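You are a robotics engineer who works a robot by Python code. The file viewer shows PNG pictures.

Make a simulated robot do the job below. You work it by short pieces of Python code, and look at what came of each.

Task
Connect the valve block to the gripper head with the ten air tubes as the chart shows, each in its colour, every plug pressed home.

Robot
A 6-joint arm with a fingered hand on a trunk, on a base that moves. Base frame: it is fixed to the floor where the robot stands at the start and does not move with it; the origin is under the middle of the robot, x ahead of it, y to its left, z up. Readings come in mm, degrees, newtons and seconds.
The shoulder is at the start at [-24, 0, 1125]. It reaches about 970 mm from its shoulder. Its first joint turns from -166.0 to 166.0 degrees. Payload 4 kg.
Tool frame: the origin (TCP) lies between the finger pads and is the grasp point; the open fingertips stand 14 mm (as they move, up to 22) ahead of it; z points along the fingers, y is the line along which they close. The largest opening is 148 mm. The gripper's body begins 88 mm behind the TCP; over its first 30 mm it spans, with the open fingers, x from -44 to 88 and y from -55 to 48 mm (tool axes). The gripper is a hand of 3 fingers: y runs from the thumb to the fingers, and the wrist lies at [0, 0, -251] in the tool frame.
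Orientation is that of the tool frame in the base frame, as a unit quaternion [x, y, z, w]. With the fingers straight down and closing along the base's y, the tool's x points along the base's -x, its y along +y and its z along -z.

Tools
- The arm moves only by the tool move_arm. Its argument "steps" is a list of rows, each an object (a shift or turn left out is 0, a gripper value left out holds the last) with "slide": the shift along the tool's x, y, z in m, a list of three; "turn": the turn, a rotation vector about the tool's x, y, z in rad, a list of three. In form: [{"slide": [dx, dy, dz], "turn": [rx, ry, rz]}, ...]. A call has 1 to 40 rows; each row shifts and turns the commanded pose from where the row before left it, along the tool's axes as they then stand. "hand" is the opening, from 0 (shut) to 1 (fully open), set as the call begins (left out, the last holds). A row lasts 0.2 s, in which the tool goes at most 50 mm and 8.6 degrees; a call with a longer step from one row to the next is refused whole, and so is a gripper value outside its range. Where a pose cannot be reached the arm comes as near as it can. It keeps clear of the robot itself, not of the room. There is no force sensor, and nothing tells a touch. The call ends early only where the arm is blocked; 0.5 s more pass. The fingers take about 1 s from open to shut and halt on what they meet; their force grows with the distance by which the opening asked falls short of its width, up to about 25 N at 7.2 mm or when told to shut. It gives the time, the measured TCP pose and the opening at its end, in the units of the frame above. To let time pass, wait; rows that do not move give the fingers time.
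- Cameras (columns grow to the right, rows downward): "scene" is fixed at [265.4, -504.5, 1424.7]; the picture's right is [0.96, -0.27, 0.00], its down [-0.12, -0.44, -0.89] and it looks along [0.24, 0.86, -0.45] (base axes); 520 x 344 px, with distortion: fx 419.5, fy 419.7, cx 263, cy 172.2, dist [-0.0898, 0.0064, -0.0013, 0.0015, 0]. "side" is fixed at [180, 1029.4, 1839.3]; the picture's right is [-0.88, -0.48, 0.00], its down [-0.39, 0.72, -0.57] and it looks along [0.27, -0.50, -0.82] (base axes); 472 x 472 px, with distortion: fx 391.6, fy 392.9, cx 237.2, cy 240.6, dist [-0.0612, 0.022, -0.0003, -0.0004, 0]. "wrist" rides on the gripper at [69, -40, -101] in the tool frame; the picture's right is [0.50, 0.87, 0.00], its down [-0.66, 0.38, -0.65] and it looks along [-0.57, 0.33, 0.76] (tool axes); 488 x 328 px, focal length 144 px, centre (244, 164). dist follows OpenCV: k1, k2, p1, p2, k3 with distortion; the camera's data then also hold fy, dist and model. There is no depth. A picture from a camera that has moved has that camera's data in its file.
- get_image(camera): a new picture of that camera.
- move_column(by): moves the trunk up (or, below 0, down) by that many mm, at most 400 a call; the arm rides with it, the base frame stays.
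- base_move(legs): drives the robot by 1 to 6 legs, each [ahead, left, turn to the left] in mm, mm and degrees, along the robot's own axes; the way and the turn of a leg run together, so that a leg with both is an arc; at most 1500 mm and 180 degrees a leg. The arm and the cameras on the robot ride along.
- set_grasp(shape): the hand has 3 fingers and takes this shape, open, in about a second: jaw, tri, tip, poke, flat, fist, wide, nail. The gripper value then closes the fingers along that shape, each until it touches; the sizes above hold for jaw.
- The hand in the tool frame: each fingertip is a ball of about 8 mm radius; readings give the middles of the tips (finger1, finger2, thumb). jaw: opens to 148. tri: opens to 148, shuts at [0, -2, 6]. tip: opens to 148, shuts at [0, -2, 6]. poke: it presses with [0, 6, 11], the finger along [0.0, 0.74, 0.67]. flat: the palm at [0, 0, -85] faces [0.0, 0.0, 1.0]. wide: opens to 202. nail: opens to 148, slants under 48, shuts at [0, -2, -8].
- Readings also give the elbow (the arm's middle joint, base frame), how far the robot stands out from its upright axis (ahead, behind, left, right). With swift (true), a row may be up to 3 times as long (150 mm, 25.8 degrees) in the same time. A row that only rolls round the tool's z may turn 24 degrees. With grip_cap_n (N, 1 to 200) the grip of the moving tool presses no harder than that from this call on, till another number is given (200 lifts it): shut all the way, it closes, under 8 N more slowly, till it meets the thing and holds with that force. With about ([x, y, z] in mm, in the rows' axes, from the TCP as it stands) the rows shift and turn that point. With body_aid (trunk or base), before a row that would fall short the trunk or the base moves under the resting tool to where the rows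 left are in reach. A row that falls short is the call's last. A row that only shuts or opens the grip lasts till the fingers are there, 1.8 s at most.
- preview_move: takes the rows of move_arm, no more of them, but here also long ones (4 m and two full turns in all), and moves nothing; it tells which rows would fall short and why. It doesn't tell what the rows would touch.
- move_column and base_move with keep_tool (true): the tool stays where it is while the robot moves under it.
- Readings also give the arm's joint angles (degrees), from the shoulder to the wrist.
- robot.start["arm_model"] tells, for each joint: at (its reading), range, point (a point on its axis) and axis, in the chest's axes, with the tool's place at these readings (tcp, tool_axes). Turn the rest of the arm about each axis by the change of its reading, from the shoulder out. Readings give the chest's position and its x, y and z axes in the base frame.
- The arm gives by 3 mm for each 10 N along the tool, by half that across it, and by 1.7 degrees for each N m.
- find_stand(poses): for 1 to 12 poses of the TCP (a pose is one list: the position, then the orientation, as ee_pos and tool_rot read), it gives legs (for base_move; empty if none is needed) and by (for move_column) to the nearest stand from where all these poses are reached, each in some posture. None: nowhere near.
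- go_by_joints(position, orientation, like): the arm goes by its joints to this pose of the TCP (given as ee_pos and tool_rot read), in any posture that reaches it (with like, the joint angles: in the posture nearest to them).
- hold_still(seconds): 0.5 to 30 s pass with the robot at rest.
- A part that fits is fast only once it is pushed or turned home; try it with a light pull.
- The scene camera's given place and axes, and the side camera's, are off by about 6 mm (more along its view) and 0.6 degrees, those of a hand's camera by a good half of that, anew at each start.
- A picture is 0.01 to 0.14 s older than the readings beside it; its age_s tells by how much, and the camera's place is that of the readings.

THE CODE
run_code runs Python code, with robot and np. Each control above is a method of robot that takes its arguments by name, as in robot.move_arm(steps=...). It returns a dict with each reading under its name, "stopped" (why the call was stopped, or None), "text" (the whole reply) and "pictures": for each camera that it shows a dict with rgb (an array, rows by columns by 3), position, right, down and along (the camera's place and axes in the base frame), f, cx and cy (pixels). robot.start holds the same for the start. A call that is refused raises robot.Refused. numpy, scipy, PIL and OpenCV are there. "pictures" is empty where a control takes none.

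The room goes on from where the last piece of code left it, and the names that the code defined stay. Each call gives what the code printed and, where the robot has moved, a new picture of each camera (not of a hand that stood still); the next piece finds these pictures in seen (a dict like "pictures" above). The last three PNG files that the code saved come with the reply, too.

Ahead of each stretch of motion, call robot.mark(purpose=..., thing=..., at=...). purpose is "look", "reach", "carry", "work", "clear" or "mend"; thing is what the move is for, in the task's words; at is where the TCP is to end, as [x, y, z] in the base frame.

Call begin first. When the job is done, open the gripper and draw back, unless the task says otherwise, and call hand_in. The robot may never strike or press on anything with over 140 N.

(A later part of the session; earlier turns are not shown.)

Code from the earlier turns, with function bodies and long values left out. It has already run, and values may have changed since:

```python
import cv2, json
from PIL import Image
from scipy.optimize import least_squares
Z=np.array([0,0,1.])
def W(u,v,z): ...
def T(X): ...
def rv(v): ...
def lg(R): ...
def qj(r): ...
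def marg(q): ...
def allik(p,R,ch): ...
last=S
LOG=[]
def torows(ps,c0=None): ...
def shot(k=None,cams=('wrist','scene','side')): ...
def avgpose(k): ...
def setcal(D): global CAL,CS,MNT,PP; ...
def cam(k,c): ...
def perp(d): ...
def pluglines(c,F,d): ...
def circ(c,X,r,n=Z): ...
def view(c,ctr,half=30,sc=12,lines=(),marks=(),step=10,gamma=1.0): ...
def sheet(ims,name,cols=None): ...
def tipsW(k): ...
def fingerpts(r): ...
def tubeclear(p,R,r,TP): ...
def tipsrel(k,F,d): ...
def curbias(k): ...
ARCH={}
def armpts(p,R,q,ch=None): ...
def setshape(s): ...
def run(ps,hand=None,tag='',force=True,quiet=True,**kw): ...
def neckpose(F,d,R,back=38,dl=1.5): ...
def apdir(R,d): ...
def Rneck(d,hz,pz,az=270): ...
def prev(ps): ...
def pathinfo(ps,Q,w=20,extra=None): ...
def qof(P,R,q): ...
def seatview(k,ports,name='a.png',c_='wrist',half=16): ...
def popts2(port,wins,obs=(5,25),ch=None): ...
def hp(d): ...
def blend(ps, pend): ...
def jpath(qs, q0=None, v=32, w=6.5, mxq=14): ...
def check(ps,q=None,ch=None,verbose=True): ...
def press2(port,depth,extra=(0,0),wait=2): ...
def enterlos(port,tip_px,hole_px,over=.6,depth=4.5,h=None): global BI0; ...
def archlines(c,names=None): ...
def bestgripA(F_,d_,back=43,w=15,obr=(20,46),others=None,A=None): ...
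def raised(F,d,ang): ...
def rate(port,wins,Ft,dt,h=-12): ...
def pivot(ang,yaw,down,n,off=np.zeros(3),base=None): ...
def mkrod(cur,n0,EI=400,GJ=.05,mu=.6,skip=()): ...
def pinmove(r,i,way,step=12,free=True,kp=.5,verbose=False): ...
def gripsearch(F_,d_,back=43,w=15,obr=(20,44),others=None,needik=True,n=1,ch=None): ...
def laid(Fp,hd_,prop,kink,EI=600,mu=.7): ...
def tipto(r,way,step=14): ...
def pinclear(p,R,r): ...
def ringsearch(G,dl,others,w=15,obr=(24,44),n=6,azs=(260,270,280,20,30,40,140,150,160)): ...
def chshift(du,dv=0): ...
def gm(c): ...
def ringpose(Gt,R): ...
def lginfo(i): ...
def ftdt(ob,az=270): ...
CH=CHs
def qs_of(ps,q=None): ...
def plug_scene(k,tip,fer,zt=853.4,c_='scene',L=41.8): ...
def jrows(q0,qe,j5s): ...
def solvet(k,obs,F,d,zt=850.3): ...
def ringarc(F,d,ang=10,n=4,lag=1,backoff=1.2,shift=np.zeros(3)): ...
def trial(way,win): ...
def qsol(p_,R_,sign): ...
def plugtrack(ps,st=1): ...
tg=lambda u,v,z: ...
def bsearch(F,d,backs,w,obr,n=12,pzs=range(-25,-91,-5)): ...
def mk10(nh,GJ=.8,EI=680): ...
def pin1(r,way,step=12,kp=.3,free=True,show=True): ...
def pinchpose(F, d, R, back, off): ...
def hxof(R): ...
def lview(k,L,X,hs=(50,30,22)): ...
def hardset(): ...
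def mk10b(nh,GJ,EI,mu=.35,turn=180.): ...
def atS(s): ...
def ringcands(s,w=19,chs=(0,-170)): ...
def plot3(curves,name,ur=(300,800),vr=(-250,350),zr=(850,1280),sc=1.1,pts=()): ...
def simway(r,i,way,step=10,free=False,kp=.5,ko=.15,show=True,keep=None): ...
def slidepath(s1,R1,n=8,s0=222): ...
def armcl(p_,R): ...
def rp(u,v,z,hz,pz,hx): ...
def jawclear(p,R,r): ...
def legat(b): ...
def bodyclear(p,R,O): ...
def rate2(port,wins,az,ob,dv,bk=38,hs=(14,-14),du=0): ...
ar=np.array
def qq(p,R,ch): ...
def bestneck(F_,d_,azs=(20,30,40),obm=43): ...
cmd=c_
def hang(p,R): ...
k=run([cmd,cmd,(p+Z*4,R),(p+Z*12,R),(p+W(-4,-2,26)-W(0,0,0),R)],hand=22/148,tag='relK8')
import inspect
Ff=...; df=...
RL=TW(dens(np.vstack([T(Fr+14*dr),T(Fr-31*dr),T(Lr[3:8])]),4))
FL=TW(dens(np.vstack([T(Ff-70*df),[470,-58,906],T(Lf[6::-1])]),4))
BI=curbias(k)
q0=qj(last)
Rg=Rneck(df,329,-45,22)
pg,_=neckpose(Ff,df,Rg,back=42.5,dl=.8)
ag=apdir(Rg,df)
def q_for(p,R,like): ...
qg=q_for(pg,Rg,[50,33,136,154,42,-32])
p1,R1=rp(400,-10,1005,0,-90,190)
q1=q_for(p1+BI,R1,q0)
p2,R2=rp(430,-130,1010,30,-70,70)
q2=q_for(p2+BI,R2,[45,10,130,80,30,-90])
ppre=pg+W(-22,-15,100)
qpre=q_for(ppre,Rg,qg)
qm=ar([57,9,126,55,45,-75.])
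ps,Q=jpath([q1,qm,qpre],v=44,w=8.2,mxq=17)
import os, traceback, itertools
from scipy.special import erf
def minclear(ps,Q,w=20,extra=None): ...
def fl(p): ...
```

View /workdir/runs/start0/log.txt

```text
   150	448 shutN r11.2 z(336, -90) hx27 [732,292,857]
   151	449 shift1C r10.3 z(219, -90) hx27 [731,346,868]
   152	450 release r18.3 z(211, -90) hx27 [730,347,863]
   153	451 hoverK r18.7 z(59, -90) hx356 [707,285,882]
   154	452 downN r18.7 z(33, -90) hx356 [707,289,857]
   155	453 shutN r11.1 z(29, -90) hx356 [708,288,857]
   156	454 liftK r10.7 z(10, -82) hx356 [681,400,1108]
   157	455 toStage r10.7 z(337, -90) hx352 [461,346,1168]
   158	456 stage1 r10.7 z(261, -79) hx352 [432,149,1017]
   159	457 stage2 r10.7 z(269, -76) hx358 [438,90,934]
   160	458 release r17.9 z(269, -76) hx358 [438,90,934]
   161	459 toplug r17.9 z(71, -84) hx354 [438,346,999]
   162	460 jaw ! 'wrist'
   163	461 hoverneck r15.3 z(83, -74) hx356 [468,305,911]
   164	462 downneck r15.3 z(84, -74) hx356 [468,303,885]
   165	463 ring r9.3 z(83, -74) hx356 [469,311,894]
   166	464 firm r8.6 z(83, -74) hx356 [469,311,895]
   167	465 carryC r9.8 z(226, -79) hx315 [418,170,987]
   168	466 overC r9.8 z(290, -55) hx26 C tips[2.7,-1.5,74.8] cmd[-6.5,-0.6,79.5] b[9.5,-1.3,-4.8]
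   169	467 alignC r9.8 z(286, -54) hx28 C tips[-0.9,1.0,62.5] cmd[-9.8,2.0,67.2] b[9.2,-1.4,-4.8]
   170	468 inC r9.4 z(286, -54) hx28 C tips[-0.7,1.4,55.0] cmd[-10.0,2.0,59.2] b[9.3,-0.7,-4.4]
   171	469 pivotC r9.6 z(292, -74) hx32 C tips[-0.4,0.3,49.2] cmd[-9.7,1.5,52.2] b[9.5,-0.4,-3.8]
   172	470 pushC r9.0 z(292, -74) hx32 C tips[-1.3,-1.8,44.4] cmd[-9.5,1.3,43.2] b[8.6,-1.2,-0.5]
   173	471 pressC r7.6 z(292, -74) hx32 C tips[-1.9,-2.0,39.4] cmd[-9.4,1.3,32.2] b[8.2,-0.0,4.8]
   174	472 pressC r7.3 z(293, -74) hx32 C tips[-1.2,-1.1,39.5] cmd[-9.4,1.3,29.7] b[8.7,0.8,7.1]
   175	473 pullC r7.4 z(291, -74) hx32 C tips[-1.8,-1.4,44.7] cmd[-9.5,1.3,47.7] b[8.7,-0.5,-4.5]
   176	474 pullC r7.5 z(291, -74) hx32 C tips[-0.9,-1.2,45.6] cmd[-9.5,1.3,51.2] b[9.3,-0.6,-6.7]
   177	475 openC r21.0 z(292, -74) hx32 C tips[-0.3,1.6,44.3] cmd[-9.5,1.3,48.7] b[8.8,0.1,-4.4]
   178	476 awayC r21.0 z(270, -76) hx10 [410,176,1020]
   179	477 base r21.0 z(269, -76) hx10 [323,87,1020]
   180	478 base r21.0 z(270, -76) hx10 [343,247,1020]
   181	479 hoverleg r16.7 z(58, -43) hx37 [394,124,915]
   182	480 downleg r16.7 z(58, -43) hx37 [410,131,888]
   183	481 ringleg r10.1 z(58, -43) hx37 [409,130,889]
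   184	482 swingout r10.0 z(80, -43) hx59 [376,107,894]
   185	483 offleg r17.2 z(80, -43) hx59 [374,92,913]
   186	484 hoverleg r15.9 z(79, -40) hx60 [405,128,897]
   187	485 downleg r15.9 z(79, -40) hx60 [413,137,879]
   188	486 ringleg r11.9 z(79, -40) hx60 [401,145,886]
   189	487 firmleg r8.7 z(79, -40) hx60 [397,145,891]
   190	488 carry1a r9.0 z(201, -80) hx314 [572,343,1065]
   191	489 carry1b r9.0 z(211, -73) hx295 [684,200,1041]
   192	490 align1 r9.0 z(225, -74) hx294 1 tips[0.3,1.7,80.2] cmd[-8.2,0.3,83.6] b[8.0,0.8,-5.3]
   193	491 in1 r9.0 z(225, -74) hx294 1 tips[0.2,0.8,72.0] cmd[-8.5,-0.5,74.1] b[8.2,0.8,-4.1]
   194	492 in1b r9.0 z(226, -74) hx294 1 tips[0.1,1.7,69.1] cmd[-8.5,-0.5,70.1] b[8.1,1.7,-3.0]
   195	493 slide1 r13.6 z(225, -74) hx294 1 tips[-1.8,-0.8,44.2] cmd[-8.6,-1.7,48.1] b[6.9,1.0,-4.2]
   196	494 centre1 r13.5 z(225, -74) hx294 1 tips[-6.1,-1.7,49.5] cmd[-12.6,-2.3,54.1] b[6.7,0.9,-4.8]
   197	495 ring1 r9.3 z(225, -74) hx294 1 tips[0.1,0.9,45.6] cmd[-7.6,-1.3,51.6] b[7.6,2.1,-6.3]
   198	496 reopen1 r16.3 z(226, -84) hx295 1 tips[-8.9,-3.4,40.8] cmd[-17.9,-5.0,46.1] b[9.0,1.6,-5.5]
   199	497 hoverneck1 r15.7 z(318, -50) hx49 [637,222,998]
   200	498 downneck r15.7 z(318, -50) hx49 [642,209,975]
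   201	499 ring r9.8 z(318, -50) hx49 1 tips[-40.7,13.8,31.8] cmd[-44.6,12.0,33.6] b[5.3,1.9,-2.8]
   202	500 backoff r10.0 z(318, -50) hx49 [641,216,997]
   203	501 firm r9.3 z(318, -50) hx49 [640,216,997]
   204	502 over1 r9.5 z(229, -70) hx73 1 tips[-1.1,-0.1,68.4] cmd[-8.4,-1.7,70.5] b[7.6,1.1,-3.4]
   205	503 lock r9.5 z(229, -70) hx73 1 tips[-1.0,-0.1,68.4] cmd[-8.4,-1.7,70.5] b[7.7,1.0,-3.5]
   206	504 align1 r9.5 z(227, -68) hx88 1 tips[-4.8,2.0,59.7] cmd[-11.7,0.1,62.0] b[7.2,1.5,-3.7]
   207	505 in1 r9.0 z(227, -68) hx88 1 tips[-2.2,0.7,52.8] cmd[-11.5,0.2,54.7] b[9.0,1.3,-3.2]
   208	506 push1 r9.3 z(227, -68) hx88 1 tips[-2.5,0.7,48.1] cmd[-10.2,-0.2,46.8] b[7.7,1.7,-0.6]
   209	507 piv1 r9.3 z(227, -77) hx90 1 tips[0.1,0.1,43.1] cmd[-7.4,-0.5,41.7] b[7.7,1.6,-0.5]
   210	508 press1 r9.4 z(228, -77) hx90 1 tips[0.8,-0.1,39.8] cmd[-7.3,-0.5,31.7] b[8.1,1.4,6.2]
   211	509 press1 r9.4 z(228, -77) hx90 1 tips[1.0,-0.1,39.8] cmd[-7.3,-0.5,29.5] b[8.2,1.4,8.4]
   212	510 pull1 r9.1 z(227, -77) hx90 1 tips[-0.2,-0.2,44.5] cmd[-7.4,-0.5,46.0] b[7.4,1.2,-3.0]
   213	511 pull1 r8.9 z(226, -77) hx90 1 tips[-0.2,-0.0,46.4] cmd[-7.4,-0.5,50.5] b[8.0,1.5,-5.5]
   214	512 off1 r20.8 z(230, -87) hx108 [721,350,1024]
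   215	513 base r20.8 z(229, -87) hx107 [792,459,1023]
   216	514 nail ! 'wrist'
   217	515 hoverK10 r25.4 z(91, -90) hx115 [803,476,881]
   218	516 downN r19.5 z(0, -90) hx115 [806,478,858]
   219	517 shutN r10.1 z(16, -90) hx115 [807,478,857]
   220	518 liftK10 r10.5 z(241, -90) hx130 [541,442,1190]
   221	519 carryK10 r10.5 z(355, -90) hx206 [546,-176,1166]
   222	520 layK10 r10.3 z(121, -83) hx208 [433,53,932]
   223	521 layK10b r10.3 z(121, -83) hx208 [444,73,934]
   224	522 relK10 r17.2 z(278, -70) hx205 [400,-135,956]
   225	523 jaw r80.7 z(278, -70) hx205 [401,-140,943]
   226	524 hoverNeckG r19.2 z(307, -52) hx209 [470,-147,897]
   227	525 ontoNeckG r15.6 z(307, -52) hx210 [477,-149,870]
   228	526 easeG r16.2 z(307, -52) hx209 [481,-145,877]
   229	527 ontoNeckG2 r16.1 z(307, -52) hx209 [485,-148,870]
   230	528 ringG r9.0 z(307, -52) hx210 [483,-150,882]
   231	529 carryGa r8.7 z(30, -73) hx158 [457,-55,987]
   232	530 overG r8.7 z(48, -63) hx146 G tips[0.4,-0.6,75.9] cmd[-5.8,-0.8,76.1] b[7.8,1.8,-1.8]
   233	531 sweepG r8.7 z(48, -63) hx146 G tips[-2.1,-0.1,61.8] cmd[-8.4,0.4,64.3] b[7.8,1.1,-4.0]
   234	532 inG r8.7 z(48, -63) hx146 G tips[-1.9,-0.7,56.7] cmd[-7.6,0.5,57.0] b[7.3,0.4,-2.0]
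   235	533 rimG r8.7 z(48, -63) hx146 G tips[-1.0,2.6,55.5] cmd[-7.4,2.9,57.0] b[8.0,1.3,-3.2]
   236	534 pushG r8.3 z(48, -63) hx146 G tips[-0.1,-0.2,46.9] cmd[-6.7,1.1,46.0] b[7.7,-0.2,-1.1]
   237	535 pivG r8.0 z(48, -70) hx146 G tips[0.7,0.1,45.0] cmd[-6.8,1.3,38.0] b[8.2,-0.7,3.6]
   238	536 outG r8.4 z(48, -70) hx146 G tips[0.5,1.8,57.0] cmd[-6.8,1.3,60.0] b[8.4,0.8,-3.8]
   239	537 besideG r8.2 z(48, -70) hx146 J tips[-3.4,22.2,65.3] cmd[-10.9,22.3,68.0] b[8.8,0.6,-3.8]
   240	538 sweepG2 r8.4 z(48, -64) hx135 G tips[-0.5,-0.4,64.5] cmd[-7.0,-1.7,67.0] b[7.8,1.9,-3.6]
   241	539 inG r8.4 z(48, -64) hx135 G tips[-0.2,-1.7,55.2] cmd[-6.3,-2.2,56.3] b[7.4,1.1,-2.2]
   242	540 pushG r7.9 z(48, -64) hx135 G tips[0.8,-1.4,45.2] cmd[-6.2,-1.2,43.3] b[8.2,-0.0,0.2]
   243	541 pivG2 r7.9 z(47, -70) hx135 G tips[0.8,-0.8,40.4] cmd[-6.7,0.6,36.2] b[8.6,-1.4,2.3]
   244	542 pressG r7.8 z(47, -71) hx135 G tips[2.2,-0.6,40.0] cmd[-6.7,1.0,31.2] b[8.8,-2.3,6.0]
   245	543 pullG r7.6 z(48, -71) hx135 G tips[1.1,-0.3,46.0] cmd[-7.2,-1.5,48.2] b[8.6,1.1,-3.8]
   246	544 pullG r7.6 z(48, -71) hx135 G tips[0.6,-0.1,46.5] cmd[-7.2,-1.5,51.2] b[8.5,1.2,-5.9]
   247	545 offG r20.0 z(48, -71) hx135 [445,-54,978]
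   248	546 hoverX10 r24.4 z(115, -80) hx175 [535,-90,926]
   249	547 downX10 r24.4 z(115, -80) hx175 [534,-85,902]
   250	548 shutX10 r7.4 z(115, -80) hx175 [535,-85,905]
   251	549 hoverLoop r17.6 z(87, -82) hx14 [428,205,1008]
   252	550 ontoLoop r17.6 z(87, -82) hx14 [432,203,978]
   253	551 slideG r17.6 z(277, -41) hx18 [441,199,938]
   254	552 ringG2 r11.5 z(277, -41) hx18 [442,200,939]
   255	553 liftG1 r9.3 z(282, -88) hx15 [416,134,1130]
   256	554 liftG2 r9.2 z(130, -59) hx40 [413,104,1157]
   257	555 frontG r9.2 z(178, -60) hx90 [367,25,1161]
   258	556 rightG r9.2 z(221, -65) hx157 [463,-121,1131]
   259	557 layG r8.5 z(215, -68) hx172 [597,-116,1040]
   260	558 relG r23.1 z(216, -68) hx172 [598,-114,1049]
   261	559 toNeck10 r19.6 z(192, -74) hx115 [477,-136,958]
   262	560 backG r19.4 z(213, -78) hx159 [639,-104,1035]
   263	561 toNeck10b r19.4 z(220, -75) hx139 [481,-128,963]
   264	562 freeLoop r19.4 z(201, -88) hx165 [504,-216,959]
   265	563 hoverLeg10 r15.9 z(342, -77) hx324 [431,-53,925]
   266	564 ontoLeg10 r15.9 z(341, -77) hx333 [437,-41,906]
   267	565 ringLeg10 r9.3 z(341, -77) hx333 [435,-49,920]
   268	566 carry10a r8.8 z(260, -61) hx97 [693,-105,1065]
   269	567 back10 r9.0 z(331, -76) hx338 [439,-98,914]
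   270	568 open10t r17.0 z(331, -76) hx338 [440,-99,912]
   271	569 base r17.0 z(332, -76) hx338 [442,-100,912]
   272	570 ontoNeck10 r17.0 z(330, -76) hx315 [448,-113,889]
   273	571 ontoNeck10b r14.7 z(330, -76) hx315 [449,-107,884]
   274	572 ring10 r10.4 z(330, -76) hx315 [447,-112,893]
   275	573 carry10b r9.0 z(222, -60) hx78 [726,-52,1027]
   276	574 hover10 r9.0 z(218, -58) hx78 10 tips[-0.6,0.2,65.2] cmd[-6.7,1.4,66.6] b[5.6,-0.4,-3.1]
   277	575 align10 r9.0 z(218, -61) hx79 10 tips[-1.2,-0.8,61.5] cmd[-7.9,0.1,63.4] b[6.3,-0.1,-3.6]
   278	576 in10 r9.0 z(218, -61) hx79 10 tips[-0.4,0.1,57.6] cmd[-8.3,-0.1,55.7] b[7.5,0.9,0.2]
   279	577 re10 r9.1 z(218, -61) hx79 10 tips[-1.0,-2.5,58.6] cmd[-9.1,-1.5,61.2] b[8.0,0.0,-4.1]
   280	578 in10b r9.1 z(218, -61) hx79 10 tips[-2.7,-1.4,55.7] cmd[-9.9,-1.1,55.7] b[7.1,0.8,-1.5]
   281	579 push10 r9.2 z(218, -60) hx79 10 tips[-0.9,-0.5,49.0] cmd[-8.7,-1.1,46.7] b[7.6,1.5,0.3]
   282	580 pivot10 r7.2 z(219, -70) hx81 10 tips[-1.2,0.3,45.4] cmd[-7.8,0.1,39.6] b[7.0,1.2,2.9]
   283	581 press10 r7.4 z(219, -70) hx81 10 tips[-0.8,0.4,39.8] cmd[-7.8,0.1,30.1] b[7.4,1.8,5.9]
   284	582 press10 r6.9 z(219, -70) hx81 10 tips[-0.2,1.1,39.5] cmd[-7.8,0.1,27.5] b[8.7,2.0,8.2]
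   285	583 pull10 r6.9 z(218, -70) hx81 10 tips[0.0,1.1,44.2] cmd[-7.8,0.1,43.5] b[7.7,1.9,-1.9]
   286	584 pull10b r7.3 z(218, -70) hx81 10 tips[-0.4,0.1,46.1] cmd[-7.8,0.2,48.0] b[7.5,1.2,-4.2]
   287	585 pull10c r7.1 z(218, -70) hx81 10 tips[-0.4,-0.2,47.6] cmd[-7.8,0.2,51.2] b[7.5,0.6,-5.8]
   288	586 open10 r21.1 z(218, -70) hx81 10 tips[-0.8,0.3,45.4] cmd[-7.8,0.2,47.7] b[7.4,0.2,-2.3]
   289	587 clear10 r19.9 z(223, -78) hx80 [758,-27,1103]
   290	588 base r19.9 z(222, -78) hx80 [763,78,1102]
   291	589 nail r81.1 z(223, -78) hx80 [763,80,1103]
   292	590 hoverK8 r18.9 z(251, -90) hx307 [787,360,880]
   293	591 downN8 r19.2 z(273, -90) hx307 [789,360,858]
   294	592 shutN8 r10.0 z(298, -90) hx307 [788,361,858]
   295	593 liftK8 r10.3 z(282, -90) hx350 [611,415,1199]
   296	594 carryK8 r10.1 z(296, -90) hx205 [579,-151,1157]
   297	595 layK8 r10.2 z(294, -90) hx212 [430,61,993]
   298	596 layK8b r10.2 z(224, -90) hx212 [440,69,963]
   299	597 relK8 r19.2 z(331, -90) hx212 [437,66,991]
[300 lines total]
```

View /workdir/runs/start0/hist0.png

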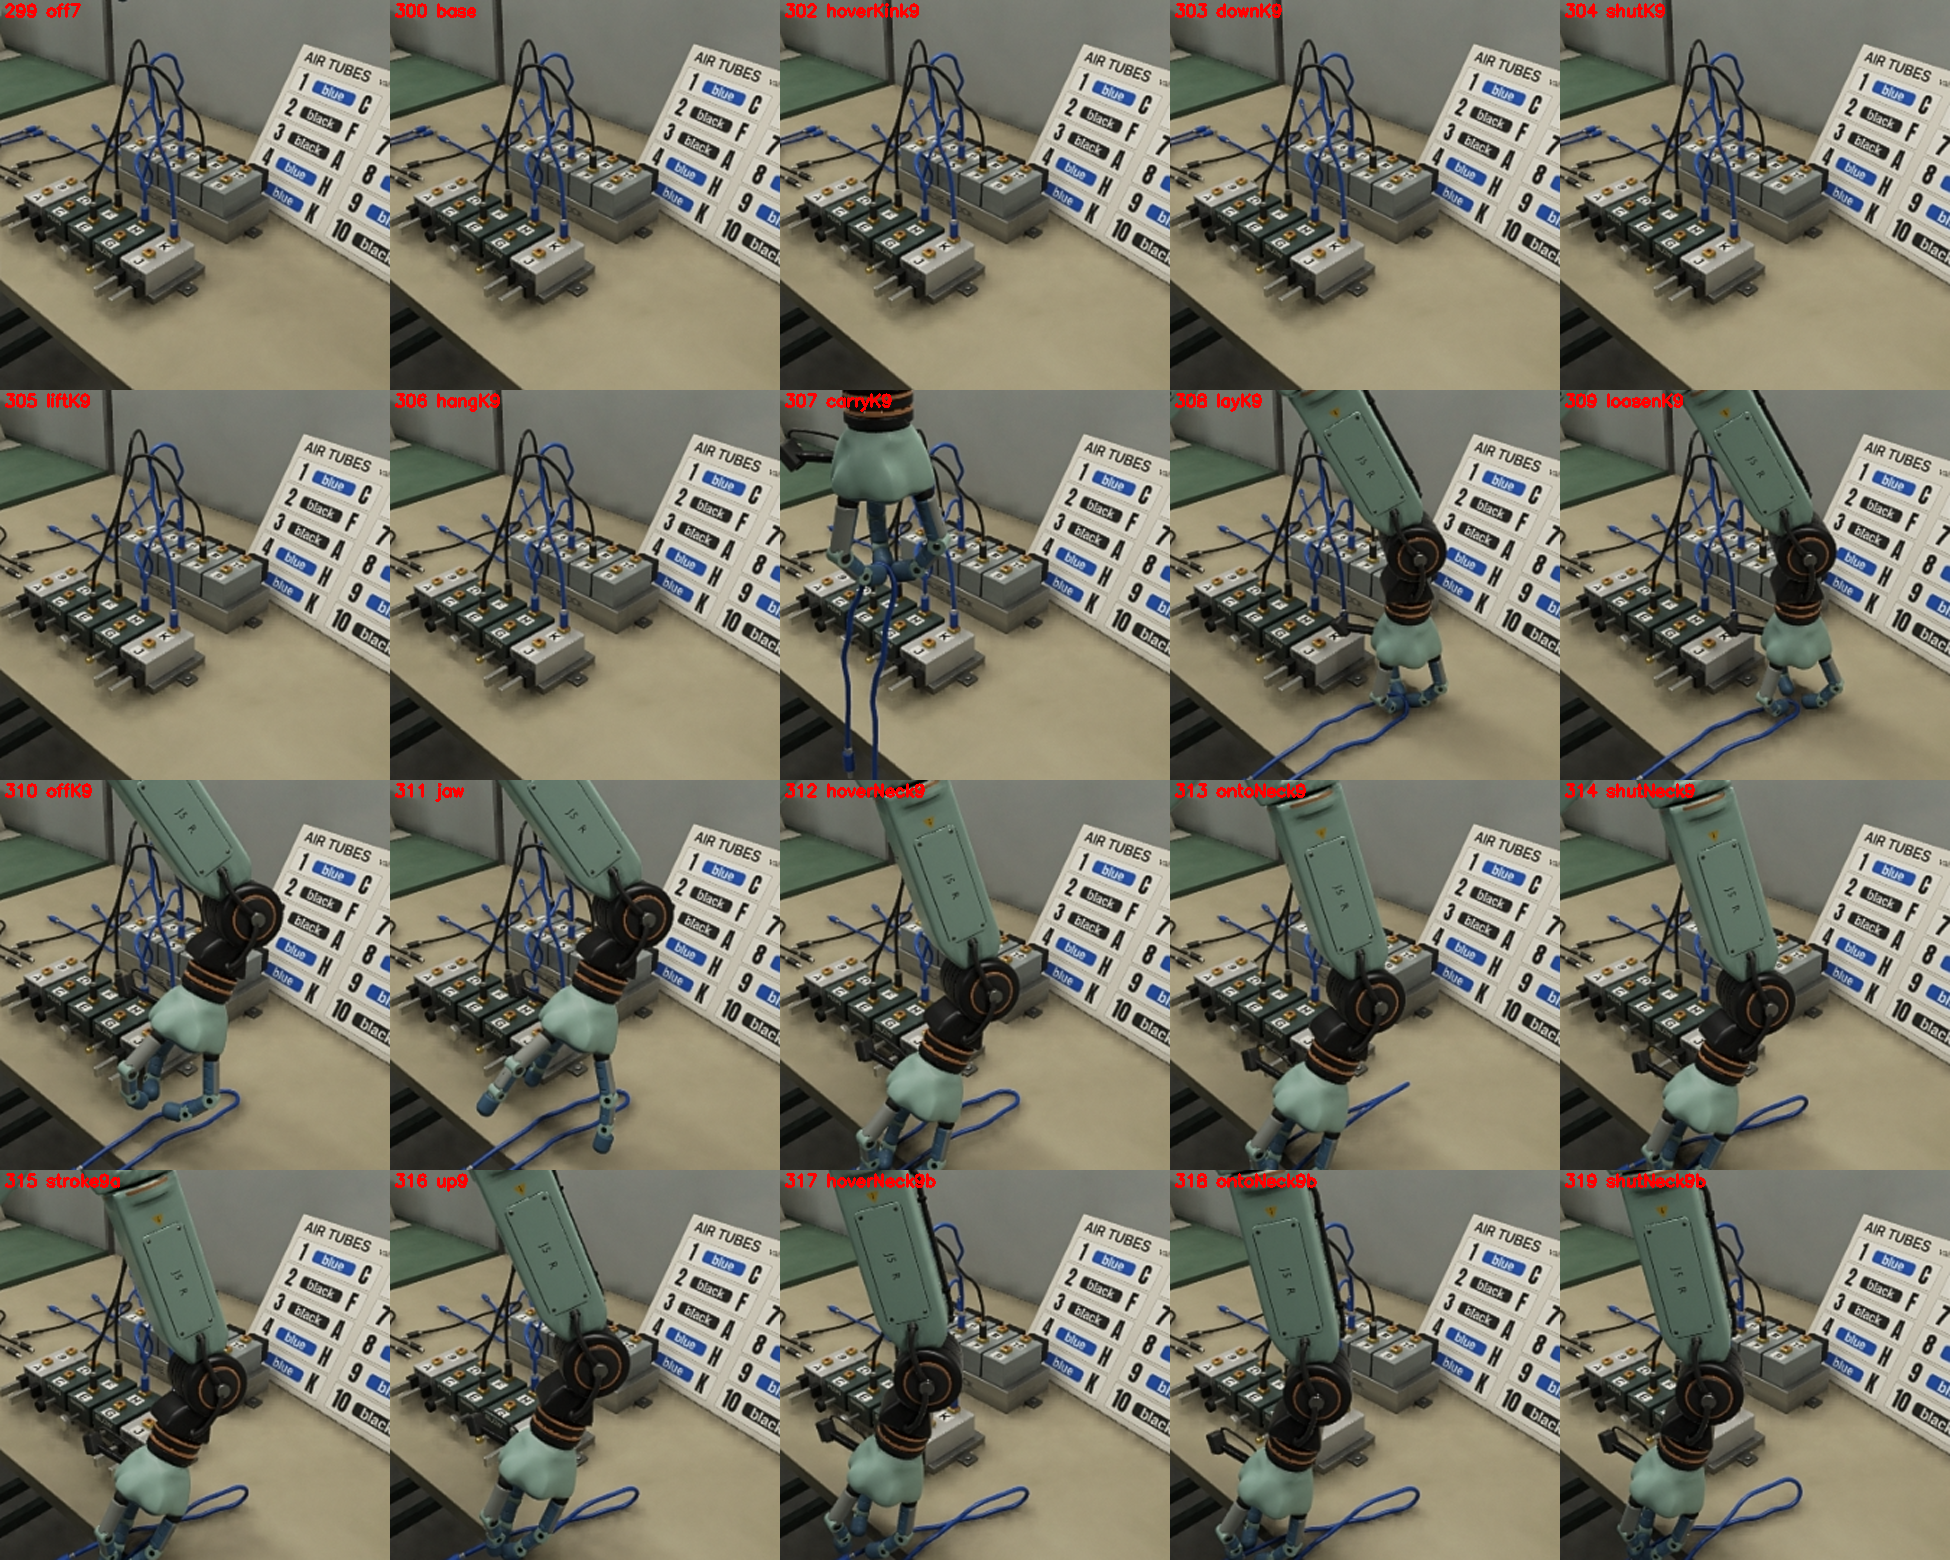

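View /workdir/runs/start0/hist1.png

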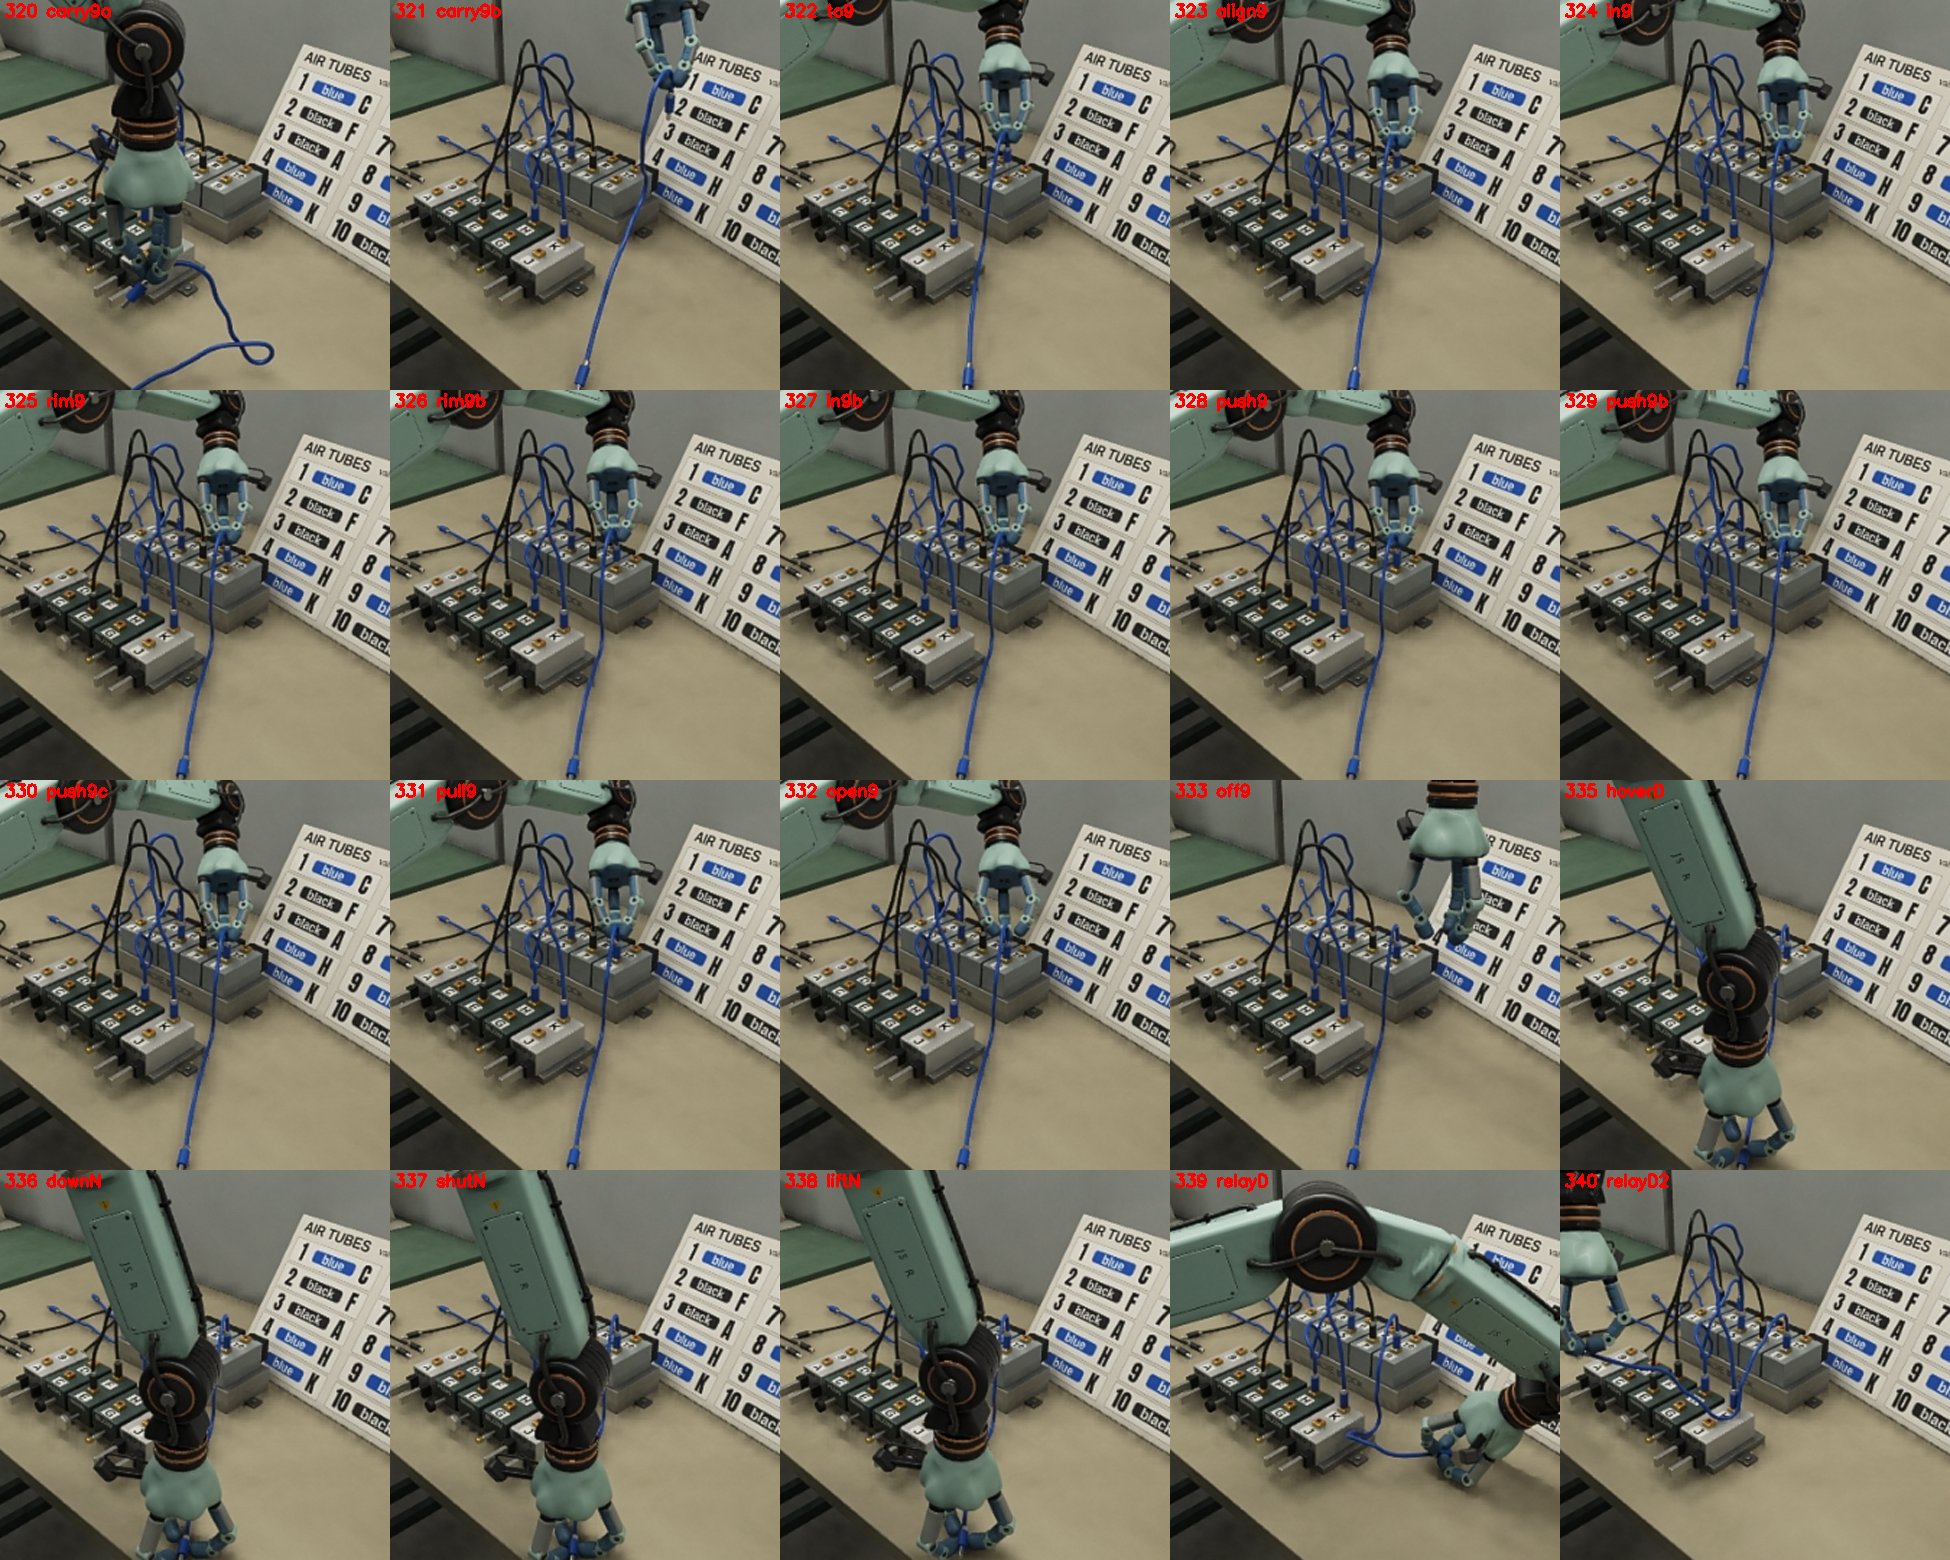

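View /workdir/runs/start0/hist2.png

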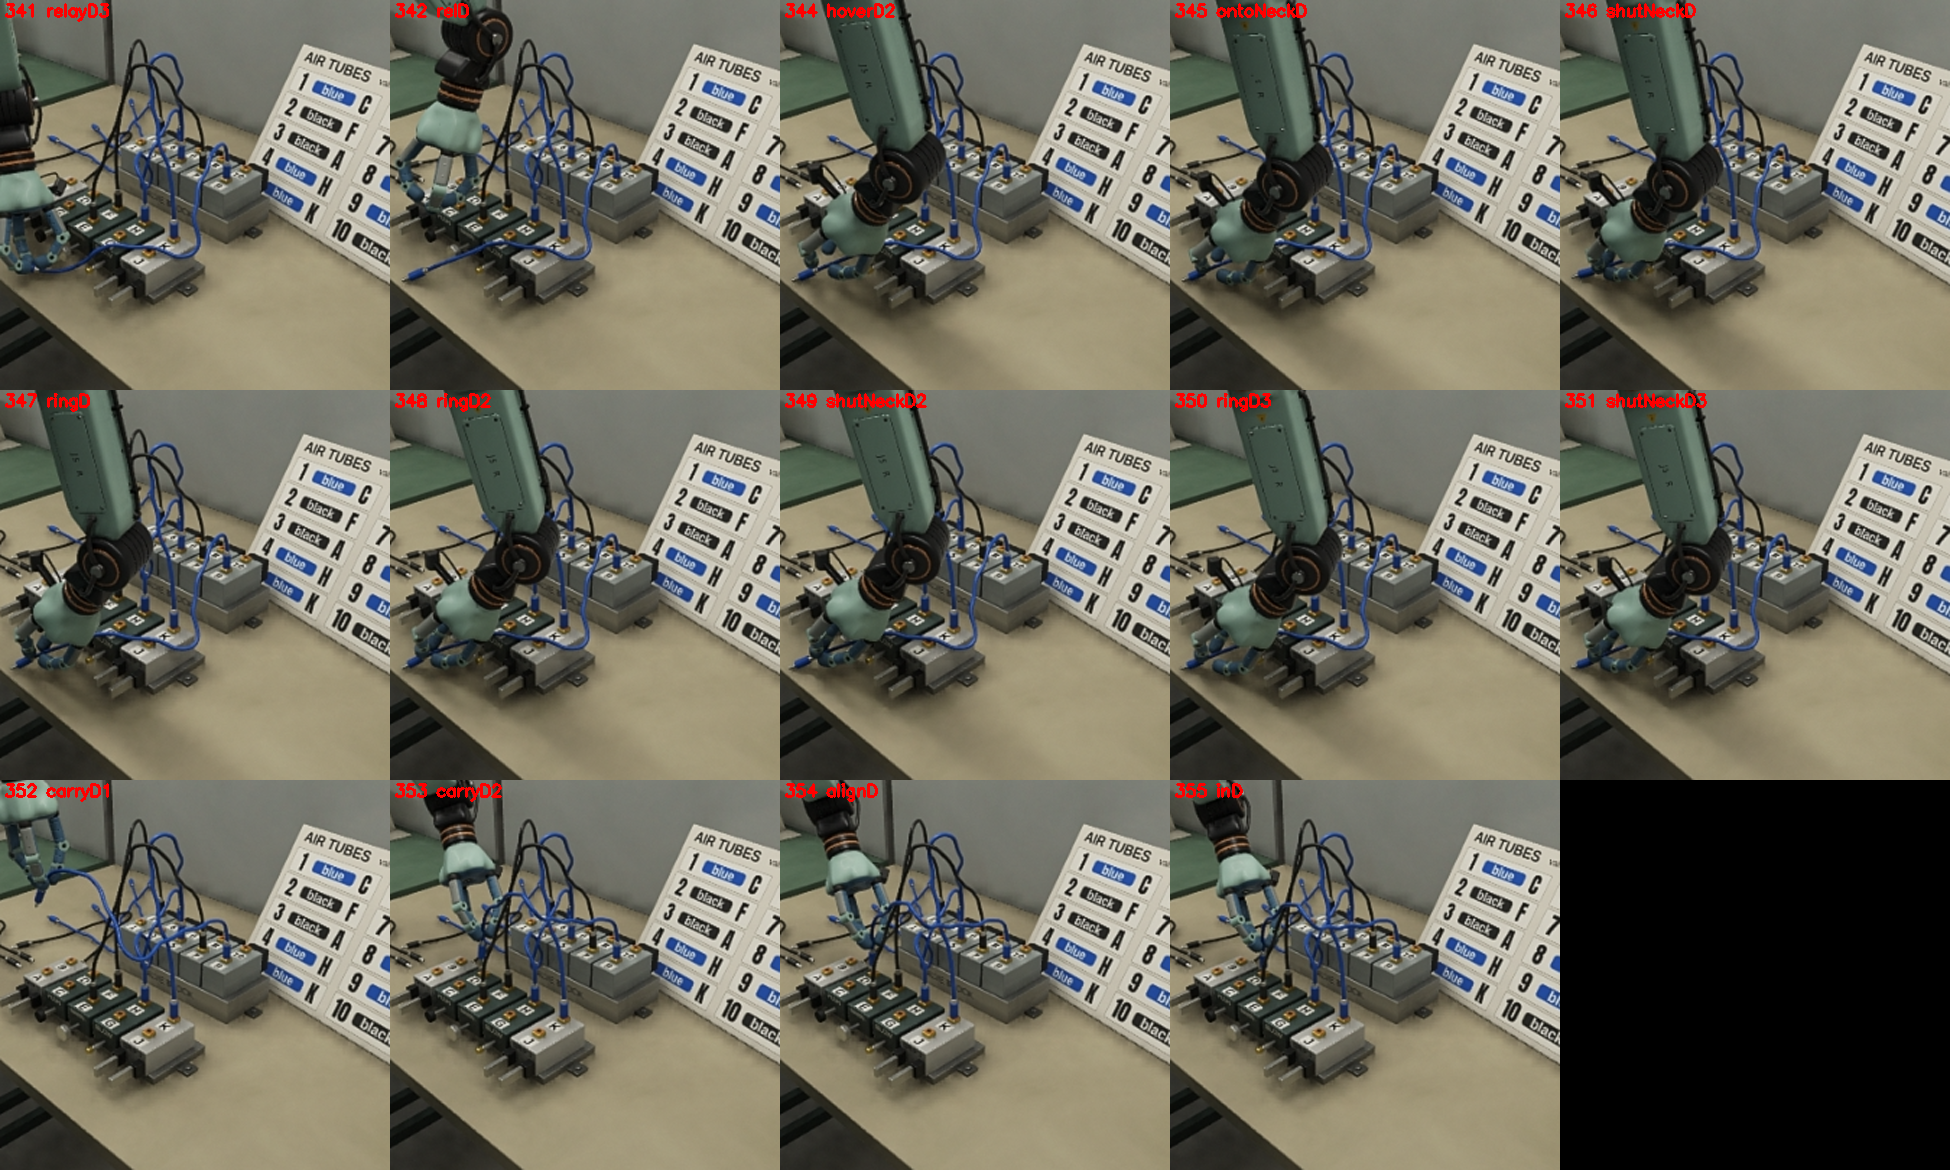

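```python
def saferows(ps,v=44,w=8.0):
    o=[]; p0,R0=cmd
    for p,R in ps:
        r=lg(R@R0.T); n=int(max(1,np.ceil(np.linalg.norm(p-p0)/v),np.ceil(np.degrees(np.linalg.norm(r))/w)))
        for t in np.arange(1,n+1)/n: o.append((p0+(p-p0)*t,rv(r*t)@R0))
        p0,R0=p,R
    return o
def go(ps,hand=None,tag='',**kw):
    global k
    k=run(saferows(ps),hand=hand,tag=tag,**kw); return k
try:
    ps,Q=jpath([q1,ar([64,10,126,45,46,-75.]),qpre],v=40,w=7.1,mxq=17); print(len(ps),len(saferows(ps)),minclear(ps,Q,22,FL).min().round())
    robot.mark(purpose='reach',thing='front plug of the blue tube 8-J',at=fl(pg))
    go(ps,tag='pre8'); print(last['stopped'],qj(last).round())
    if last['stopped'] is None and np.abs(qj(last)-qpre).max()<14:
        setshape('jaw'); k=shot(); BI=curbias(k)
        p0=cmd[0].copy(); ph=pg+ag*24-BI
        go([(p0+(ph-p0)*t,Rg) for t in (0,.03,.1,.22,.4,.6,.78,.92,1)],hand=15.7/148,tag='hover8',grip_cap_n=14); BI=curbias(k); print(last['stopped'],qj(last).round(),'BI',T(BI).round(1)); tipsrel(k,Ff,df)
except Exception: traceback.print_exc()
try:
    tags=[str(tagof(i)) for i in range(len(LOG))]; names=list(PP)
    with open('log0.txt','w') as o:
        for i in range(0,299):
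            try:
                tw=tipsW(i); G=tw.mean(0); p,R=avgpose(i)
                o.write(('%d %s r%.1f z%s hx%.0f '%(i,tags[i],np.linalg.norm(tw-G,axis=1).mean(),hp(R[:,2]),hxof(R))+str(T(G).round().astype(int).tolist())).replace(', ',',')+'\n')
            except Exception as e: o.write('%d %s !\n'%(i,tags[i]))
    for n in range(0,600,20):
        t_=[]; w_=[]
        for i in range(n,min(n+20,len(LOG))):
            if 'scene' in LOG[i]['pics']:
                im=cv2.resize(LOG[i]['pics']['scene']['rgb'][60:330,110:380].copy(),(390,390),interpolation=cv2.INTER_CUBIC); cv2.putText(im,'%d %s'%(i,tags[i]),(4,16),0,.55,(255,0,0),2); t_.append(im)
            if 'wrist' in LOG[i]['pics']:
                im=cv2.resize(LOG[i]['pics']['wrist']['rgb'][70:226,166:322].copy(),(390,390),interpolation=cv2.INTER_CUBIC); cv2.putText(im,'%d %s'%(i,tags[i]),(4,16),0,.55,(255,0,0),2); w_.append(im)
        if t_: sheet(t_,'S%03d.png'%n,5)
        if w_: sheet(w_,'W%03d.png'%n,5)
    with open('src2.txt','w') as o:
        for n in 'check mk10b simway pin1 allik ik marg chshift basego tri2 dirv hd'.split():
            try: o.write(inspect.getsource(globals()[n])+'\n')
            except Exception as e: o.write(n+' ?\n')
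        o.write(' '.join(n for n,v in list(globals().items()) if callable(v) and not n.startswith('_')))
except Exception: traceback.print_exc()
try:
    for port,az_ in (('J',30),('J',270)):
        print(port,az_); rate2(port,range(0,360,20),az_,30,0)
except Exception: traceback.print_exc()
try:
    cw=cam(k,'wrist'); cs=cam(k,'scene'); Fa,da,info=fitlying(k,Ff,df); print('auto',T(Fa).round(1),hp(da),info)
    tp=[(circ(cw,t,1),(0,255,0)) for t in tipsW(k)]
    sheet([view(cw,(244,164),160,3,gamma=.8,step=20),view(cs,(270,240),80,6,gamma=.8,step=10)],'b.png',2)
    sheet([view(cs,(309,272),20,24,pluglines(cs,Fa,da),gamma=.8,step=5)],'c.png',1)
    sheet([view(cw,cw.proj(Ff-25*df),40,12,[(l,(255,255,0)) for l in pluglines(cw,Fa,da)]+tp,gamma=.8,step=5),view(cw,cw.proj(Ff-25*df),40,12,pluglines(cw,Ff,df),gamma=.8,step=5)],'a.png',2)
except Exception: traceback.print_exc()
```

```text
42 45 23.0
t=1276.0 stop: None TCP(uvz) [ 472.8 -147.9  978.9] err(uvz) [ 5.99  0.4  -2.57] rot [-0.05 -0.15 -0.05] w 22.0 [[16.4, 9.1, -7.7], [-17.2, 8.7, -7.7], [0.2, -19.6, -8.5]] q [ 56.  16. 137. 132.  30. -15.]
None [ 56.  16. 137. 132.  30. -15.]
t=1279.3 stop: None TCP(uvz) [ 483.46 -131.98  896.8 ] err(uvz) [ 7.06  0.36 -3.75] rot [-0.04  0.24 -0.41] w 20.9 [[13.4, 7.5, 4.7], [-11.7, 6.9, 5.9], [-0.3, -21.3, 5.0]] q [ 51.  30. 138. 152.  41. -33.]
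None [ 51.  30. 138. 152.  41. -33.] BI [ 5.8  1.  -4.4]
tips: dist to axis [33.4 17.6 25.7] along [-44.2 -58.4 -59. ]
J 30
   0 ({}, (20.0, 'J'), 'chart', 99, [49, 13, 136, 83, 28, 116])
   20 ({}, (19.7, 'J'), 'chart', 99, [52, 17, 129, 66, 38, 112])
   40 ({}, (19.2, 'J'), 'chart', 99, [53, 22, 121, 52, 48, 106])
   60 ({}, (19.4, 'J'), 'chart', 99, [52, 26, 112, 41, 57, 99])
   80 ({}, (20.0, 'J'), 'chart', 99, [49, 30, 104, 31, 65, 90])
   100 ({'5K': 0}, (20.0, 'J'), 'chart', 99, [46, 33, 97, 23, 72, 81])
   120 ({'5K': 2, '10G': 3}, (19.4, 'J'), 'chart', 99, [41, 35, 92, 14, 76, 71])
   140 ({'9D': -1, '10G': -14, '5K': 3}, (17.9, 'plugK'), 'chart', 99, [37, 36, 90, 6, 78, 59])
   160 ({'5K': -5, '9D': -12, '10G': -32}, (5.1, 'plugK'), 'chart', 99, [32, 35, 91, -3, 77, 48])
   180 ({'5K': -23, '9D': -22, '6B': 0, '10G': -25}, (-2.6, 'plugK'), 'chart', 99, [28, 33, 95, -11, 73, 37])
   200 ({'5K': -41, '2F': -1, '7E': -21, '9D': -41, '10G': -38, '4H': -4}, (5.1, 'plugK'), 'chart', 99, [24, 30, 101, -19, 66, 27])
   220 ({'5K': -33, '7E': -43, '9D': -35, '10G': -30, '2F': 6}, (15.2, 'plugH'), 'chart', 99, [21, 26, 108, -28, 58, 18])
   240 ({'5K': -12, '7E': -43, '9D': -27, '10G': -16}, (14.2, 'plugH'), 'chart', 99, [19, 21, 117, -38, 48, 10])
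   260 ({'5K': 2, '7E': -13, '9D': -36, '10G': -12}, (5.6, 'plugG'), 'chart', 99, [19, 17, 125, -50, 37, 4])
   280 ({'5K': 0, '9D': -25, '10G': 0}, (5.6, 'plugG'), 'chart', 99, [21, 13, 133, -66, 25, 0])
   300 ({'9D': -11, '10G': 0}, (18.7, 'plugG'), 'chart', 99, [26, 10, 139, -94, 13, 6])
   320 no reach
   340 ({'10G': 2}, (19.7, 'J'), 'chart', 99, [42, 10, 141, 108, 16, 114])
J 270
   0 ({}, (20.0, 'J'), 'chart', 99, [49, 13, 136, 83, 28, -124])
   20 ({}, (19.7, 'J'), 'chart', 99, [52, 17, 129, 66, 38, -128])
   40 ({}, (19.2, 'J'), 'chart', 99, [53, 22, 121, 52, 48, -134])
   60 ({}, (19.4, 'J'), 'chart', 99, [52, 26, 112, 41, 57, -141])
   80 ({}, (20.0, 'J'), 'chart', 99, [49, 30, 104, 31, 65, -150])
   100 ({'5K': 0}, (20.0, 'J'), 'chart', 99, [46, 33, 97, 23, 72, -159])
   120 ({'5K': 2, '10G': 3}, (19.4, 'J'), 'chart', 99, [41, 35, 92, 14, 76, -169])
   140 no reach
   160 ({'5K': -5, '9D': -12, '10G': -32}, (5.1, 'plugK'), 'chart', 99, [32, 35, 91, -3, 77, 168])
   180 ({'5K': -23, '9D': -22, '10G': -25}, (-2.6, 'plugK'), 'chart', 99, [28, 33, 95, -11, 73, 157])
   200 ({'5K': -41, '7E': -21, '9D': -41, '10G': -38, '2F': 6}, (5.1, 'plugK'), 'chart', 99, [24, 30, 101, -19, 66, 147])
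   220 ({'5K': -33, '7E': -43, '9D': -35, '10G': -30, '2F': 6}, (15.2, 'plugH'), 'chart', 99, [21, 26, 108, -28, 58, 138])
   240 ({'5K': -12, '7E': -43, '9D': -27, '10G': -16}, (14.2, 'plugH'), 'chart', 99, [19, 21, 117, -38, 48, 130])
   260 ({'5K': 2, '7E': -13, '9D': -36, '6B': 0, '10G': -12}, (5.6, 'plugG'), 'chart', 99, [19, 17, 125, -50, 37, 124])
   280 ({'5K': 0, '2F': -2, '7E': 0, '9D': -25, '10G': 0, '4H': -2}, (5.6, 'plugG'), 'chart', 99, [21, 13, 133, -66, 25, 120])
   300 ({'7E': -16, '9D': -11, '10G': 0}, (18.7, 'plugG'), 'chart', 99, [26, 10, 139, -94, 13, 126])
   320 no reach
   340 ({'10G': 2}, (19.7, 'J'), 'chart', 99, [42, 10, 141, 108, 16, -126])
auto [ 515.5 -168.3  856.6] (294, -22) [('wrist', 436, [70, 13, -36, -14], 9.8), ('scene', 207, [54, 9, -22, -6], 9.8)]
at 1279 s; pictures: scene, wrist, side, b.png, c.png, a.png
```

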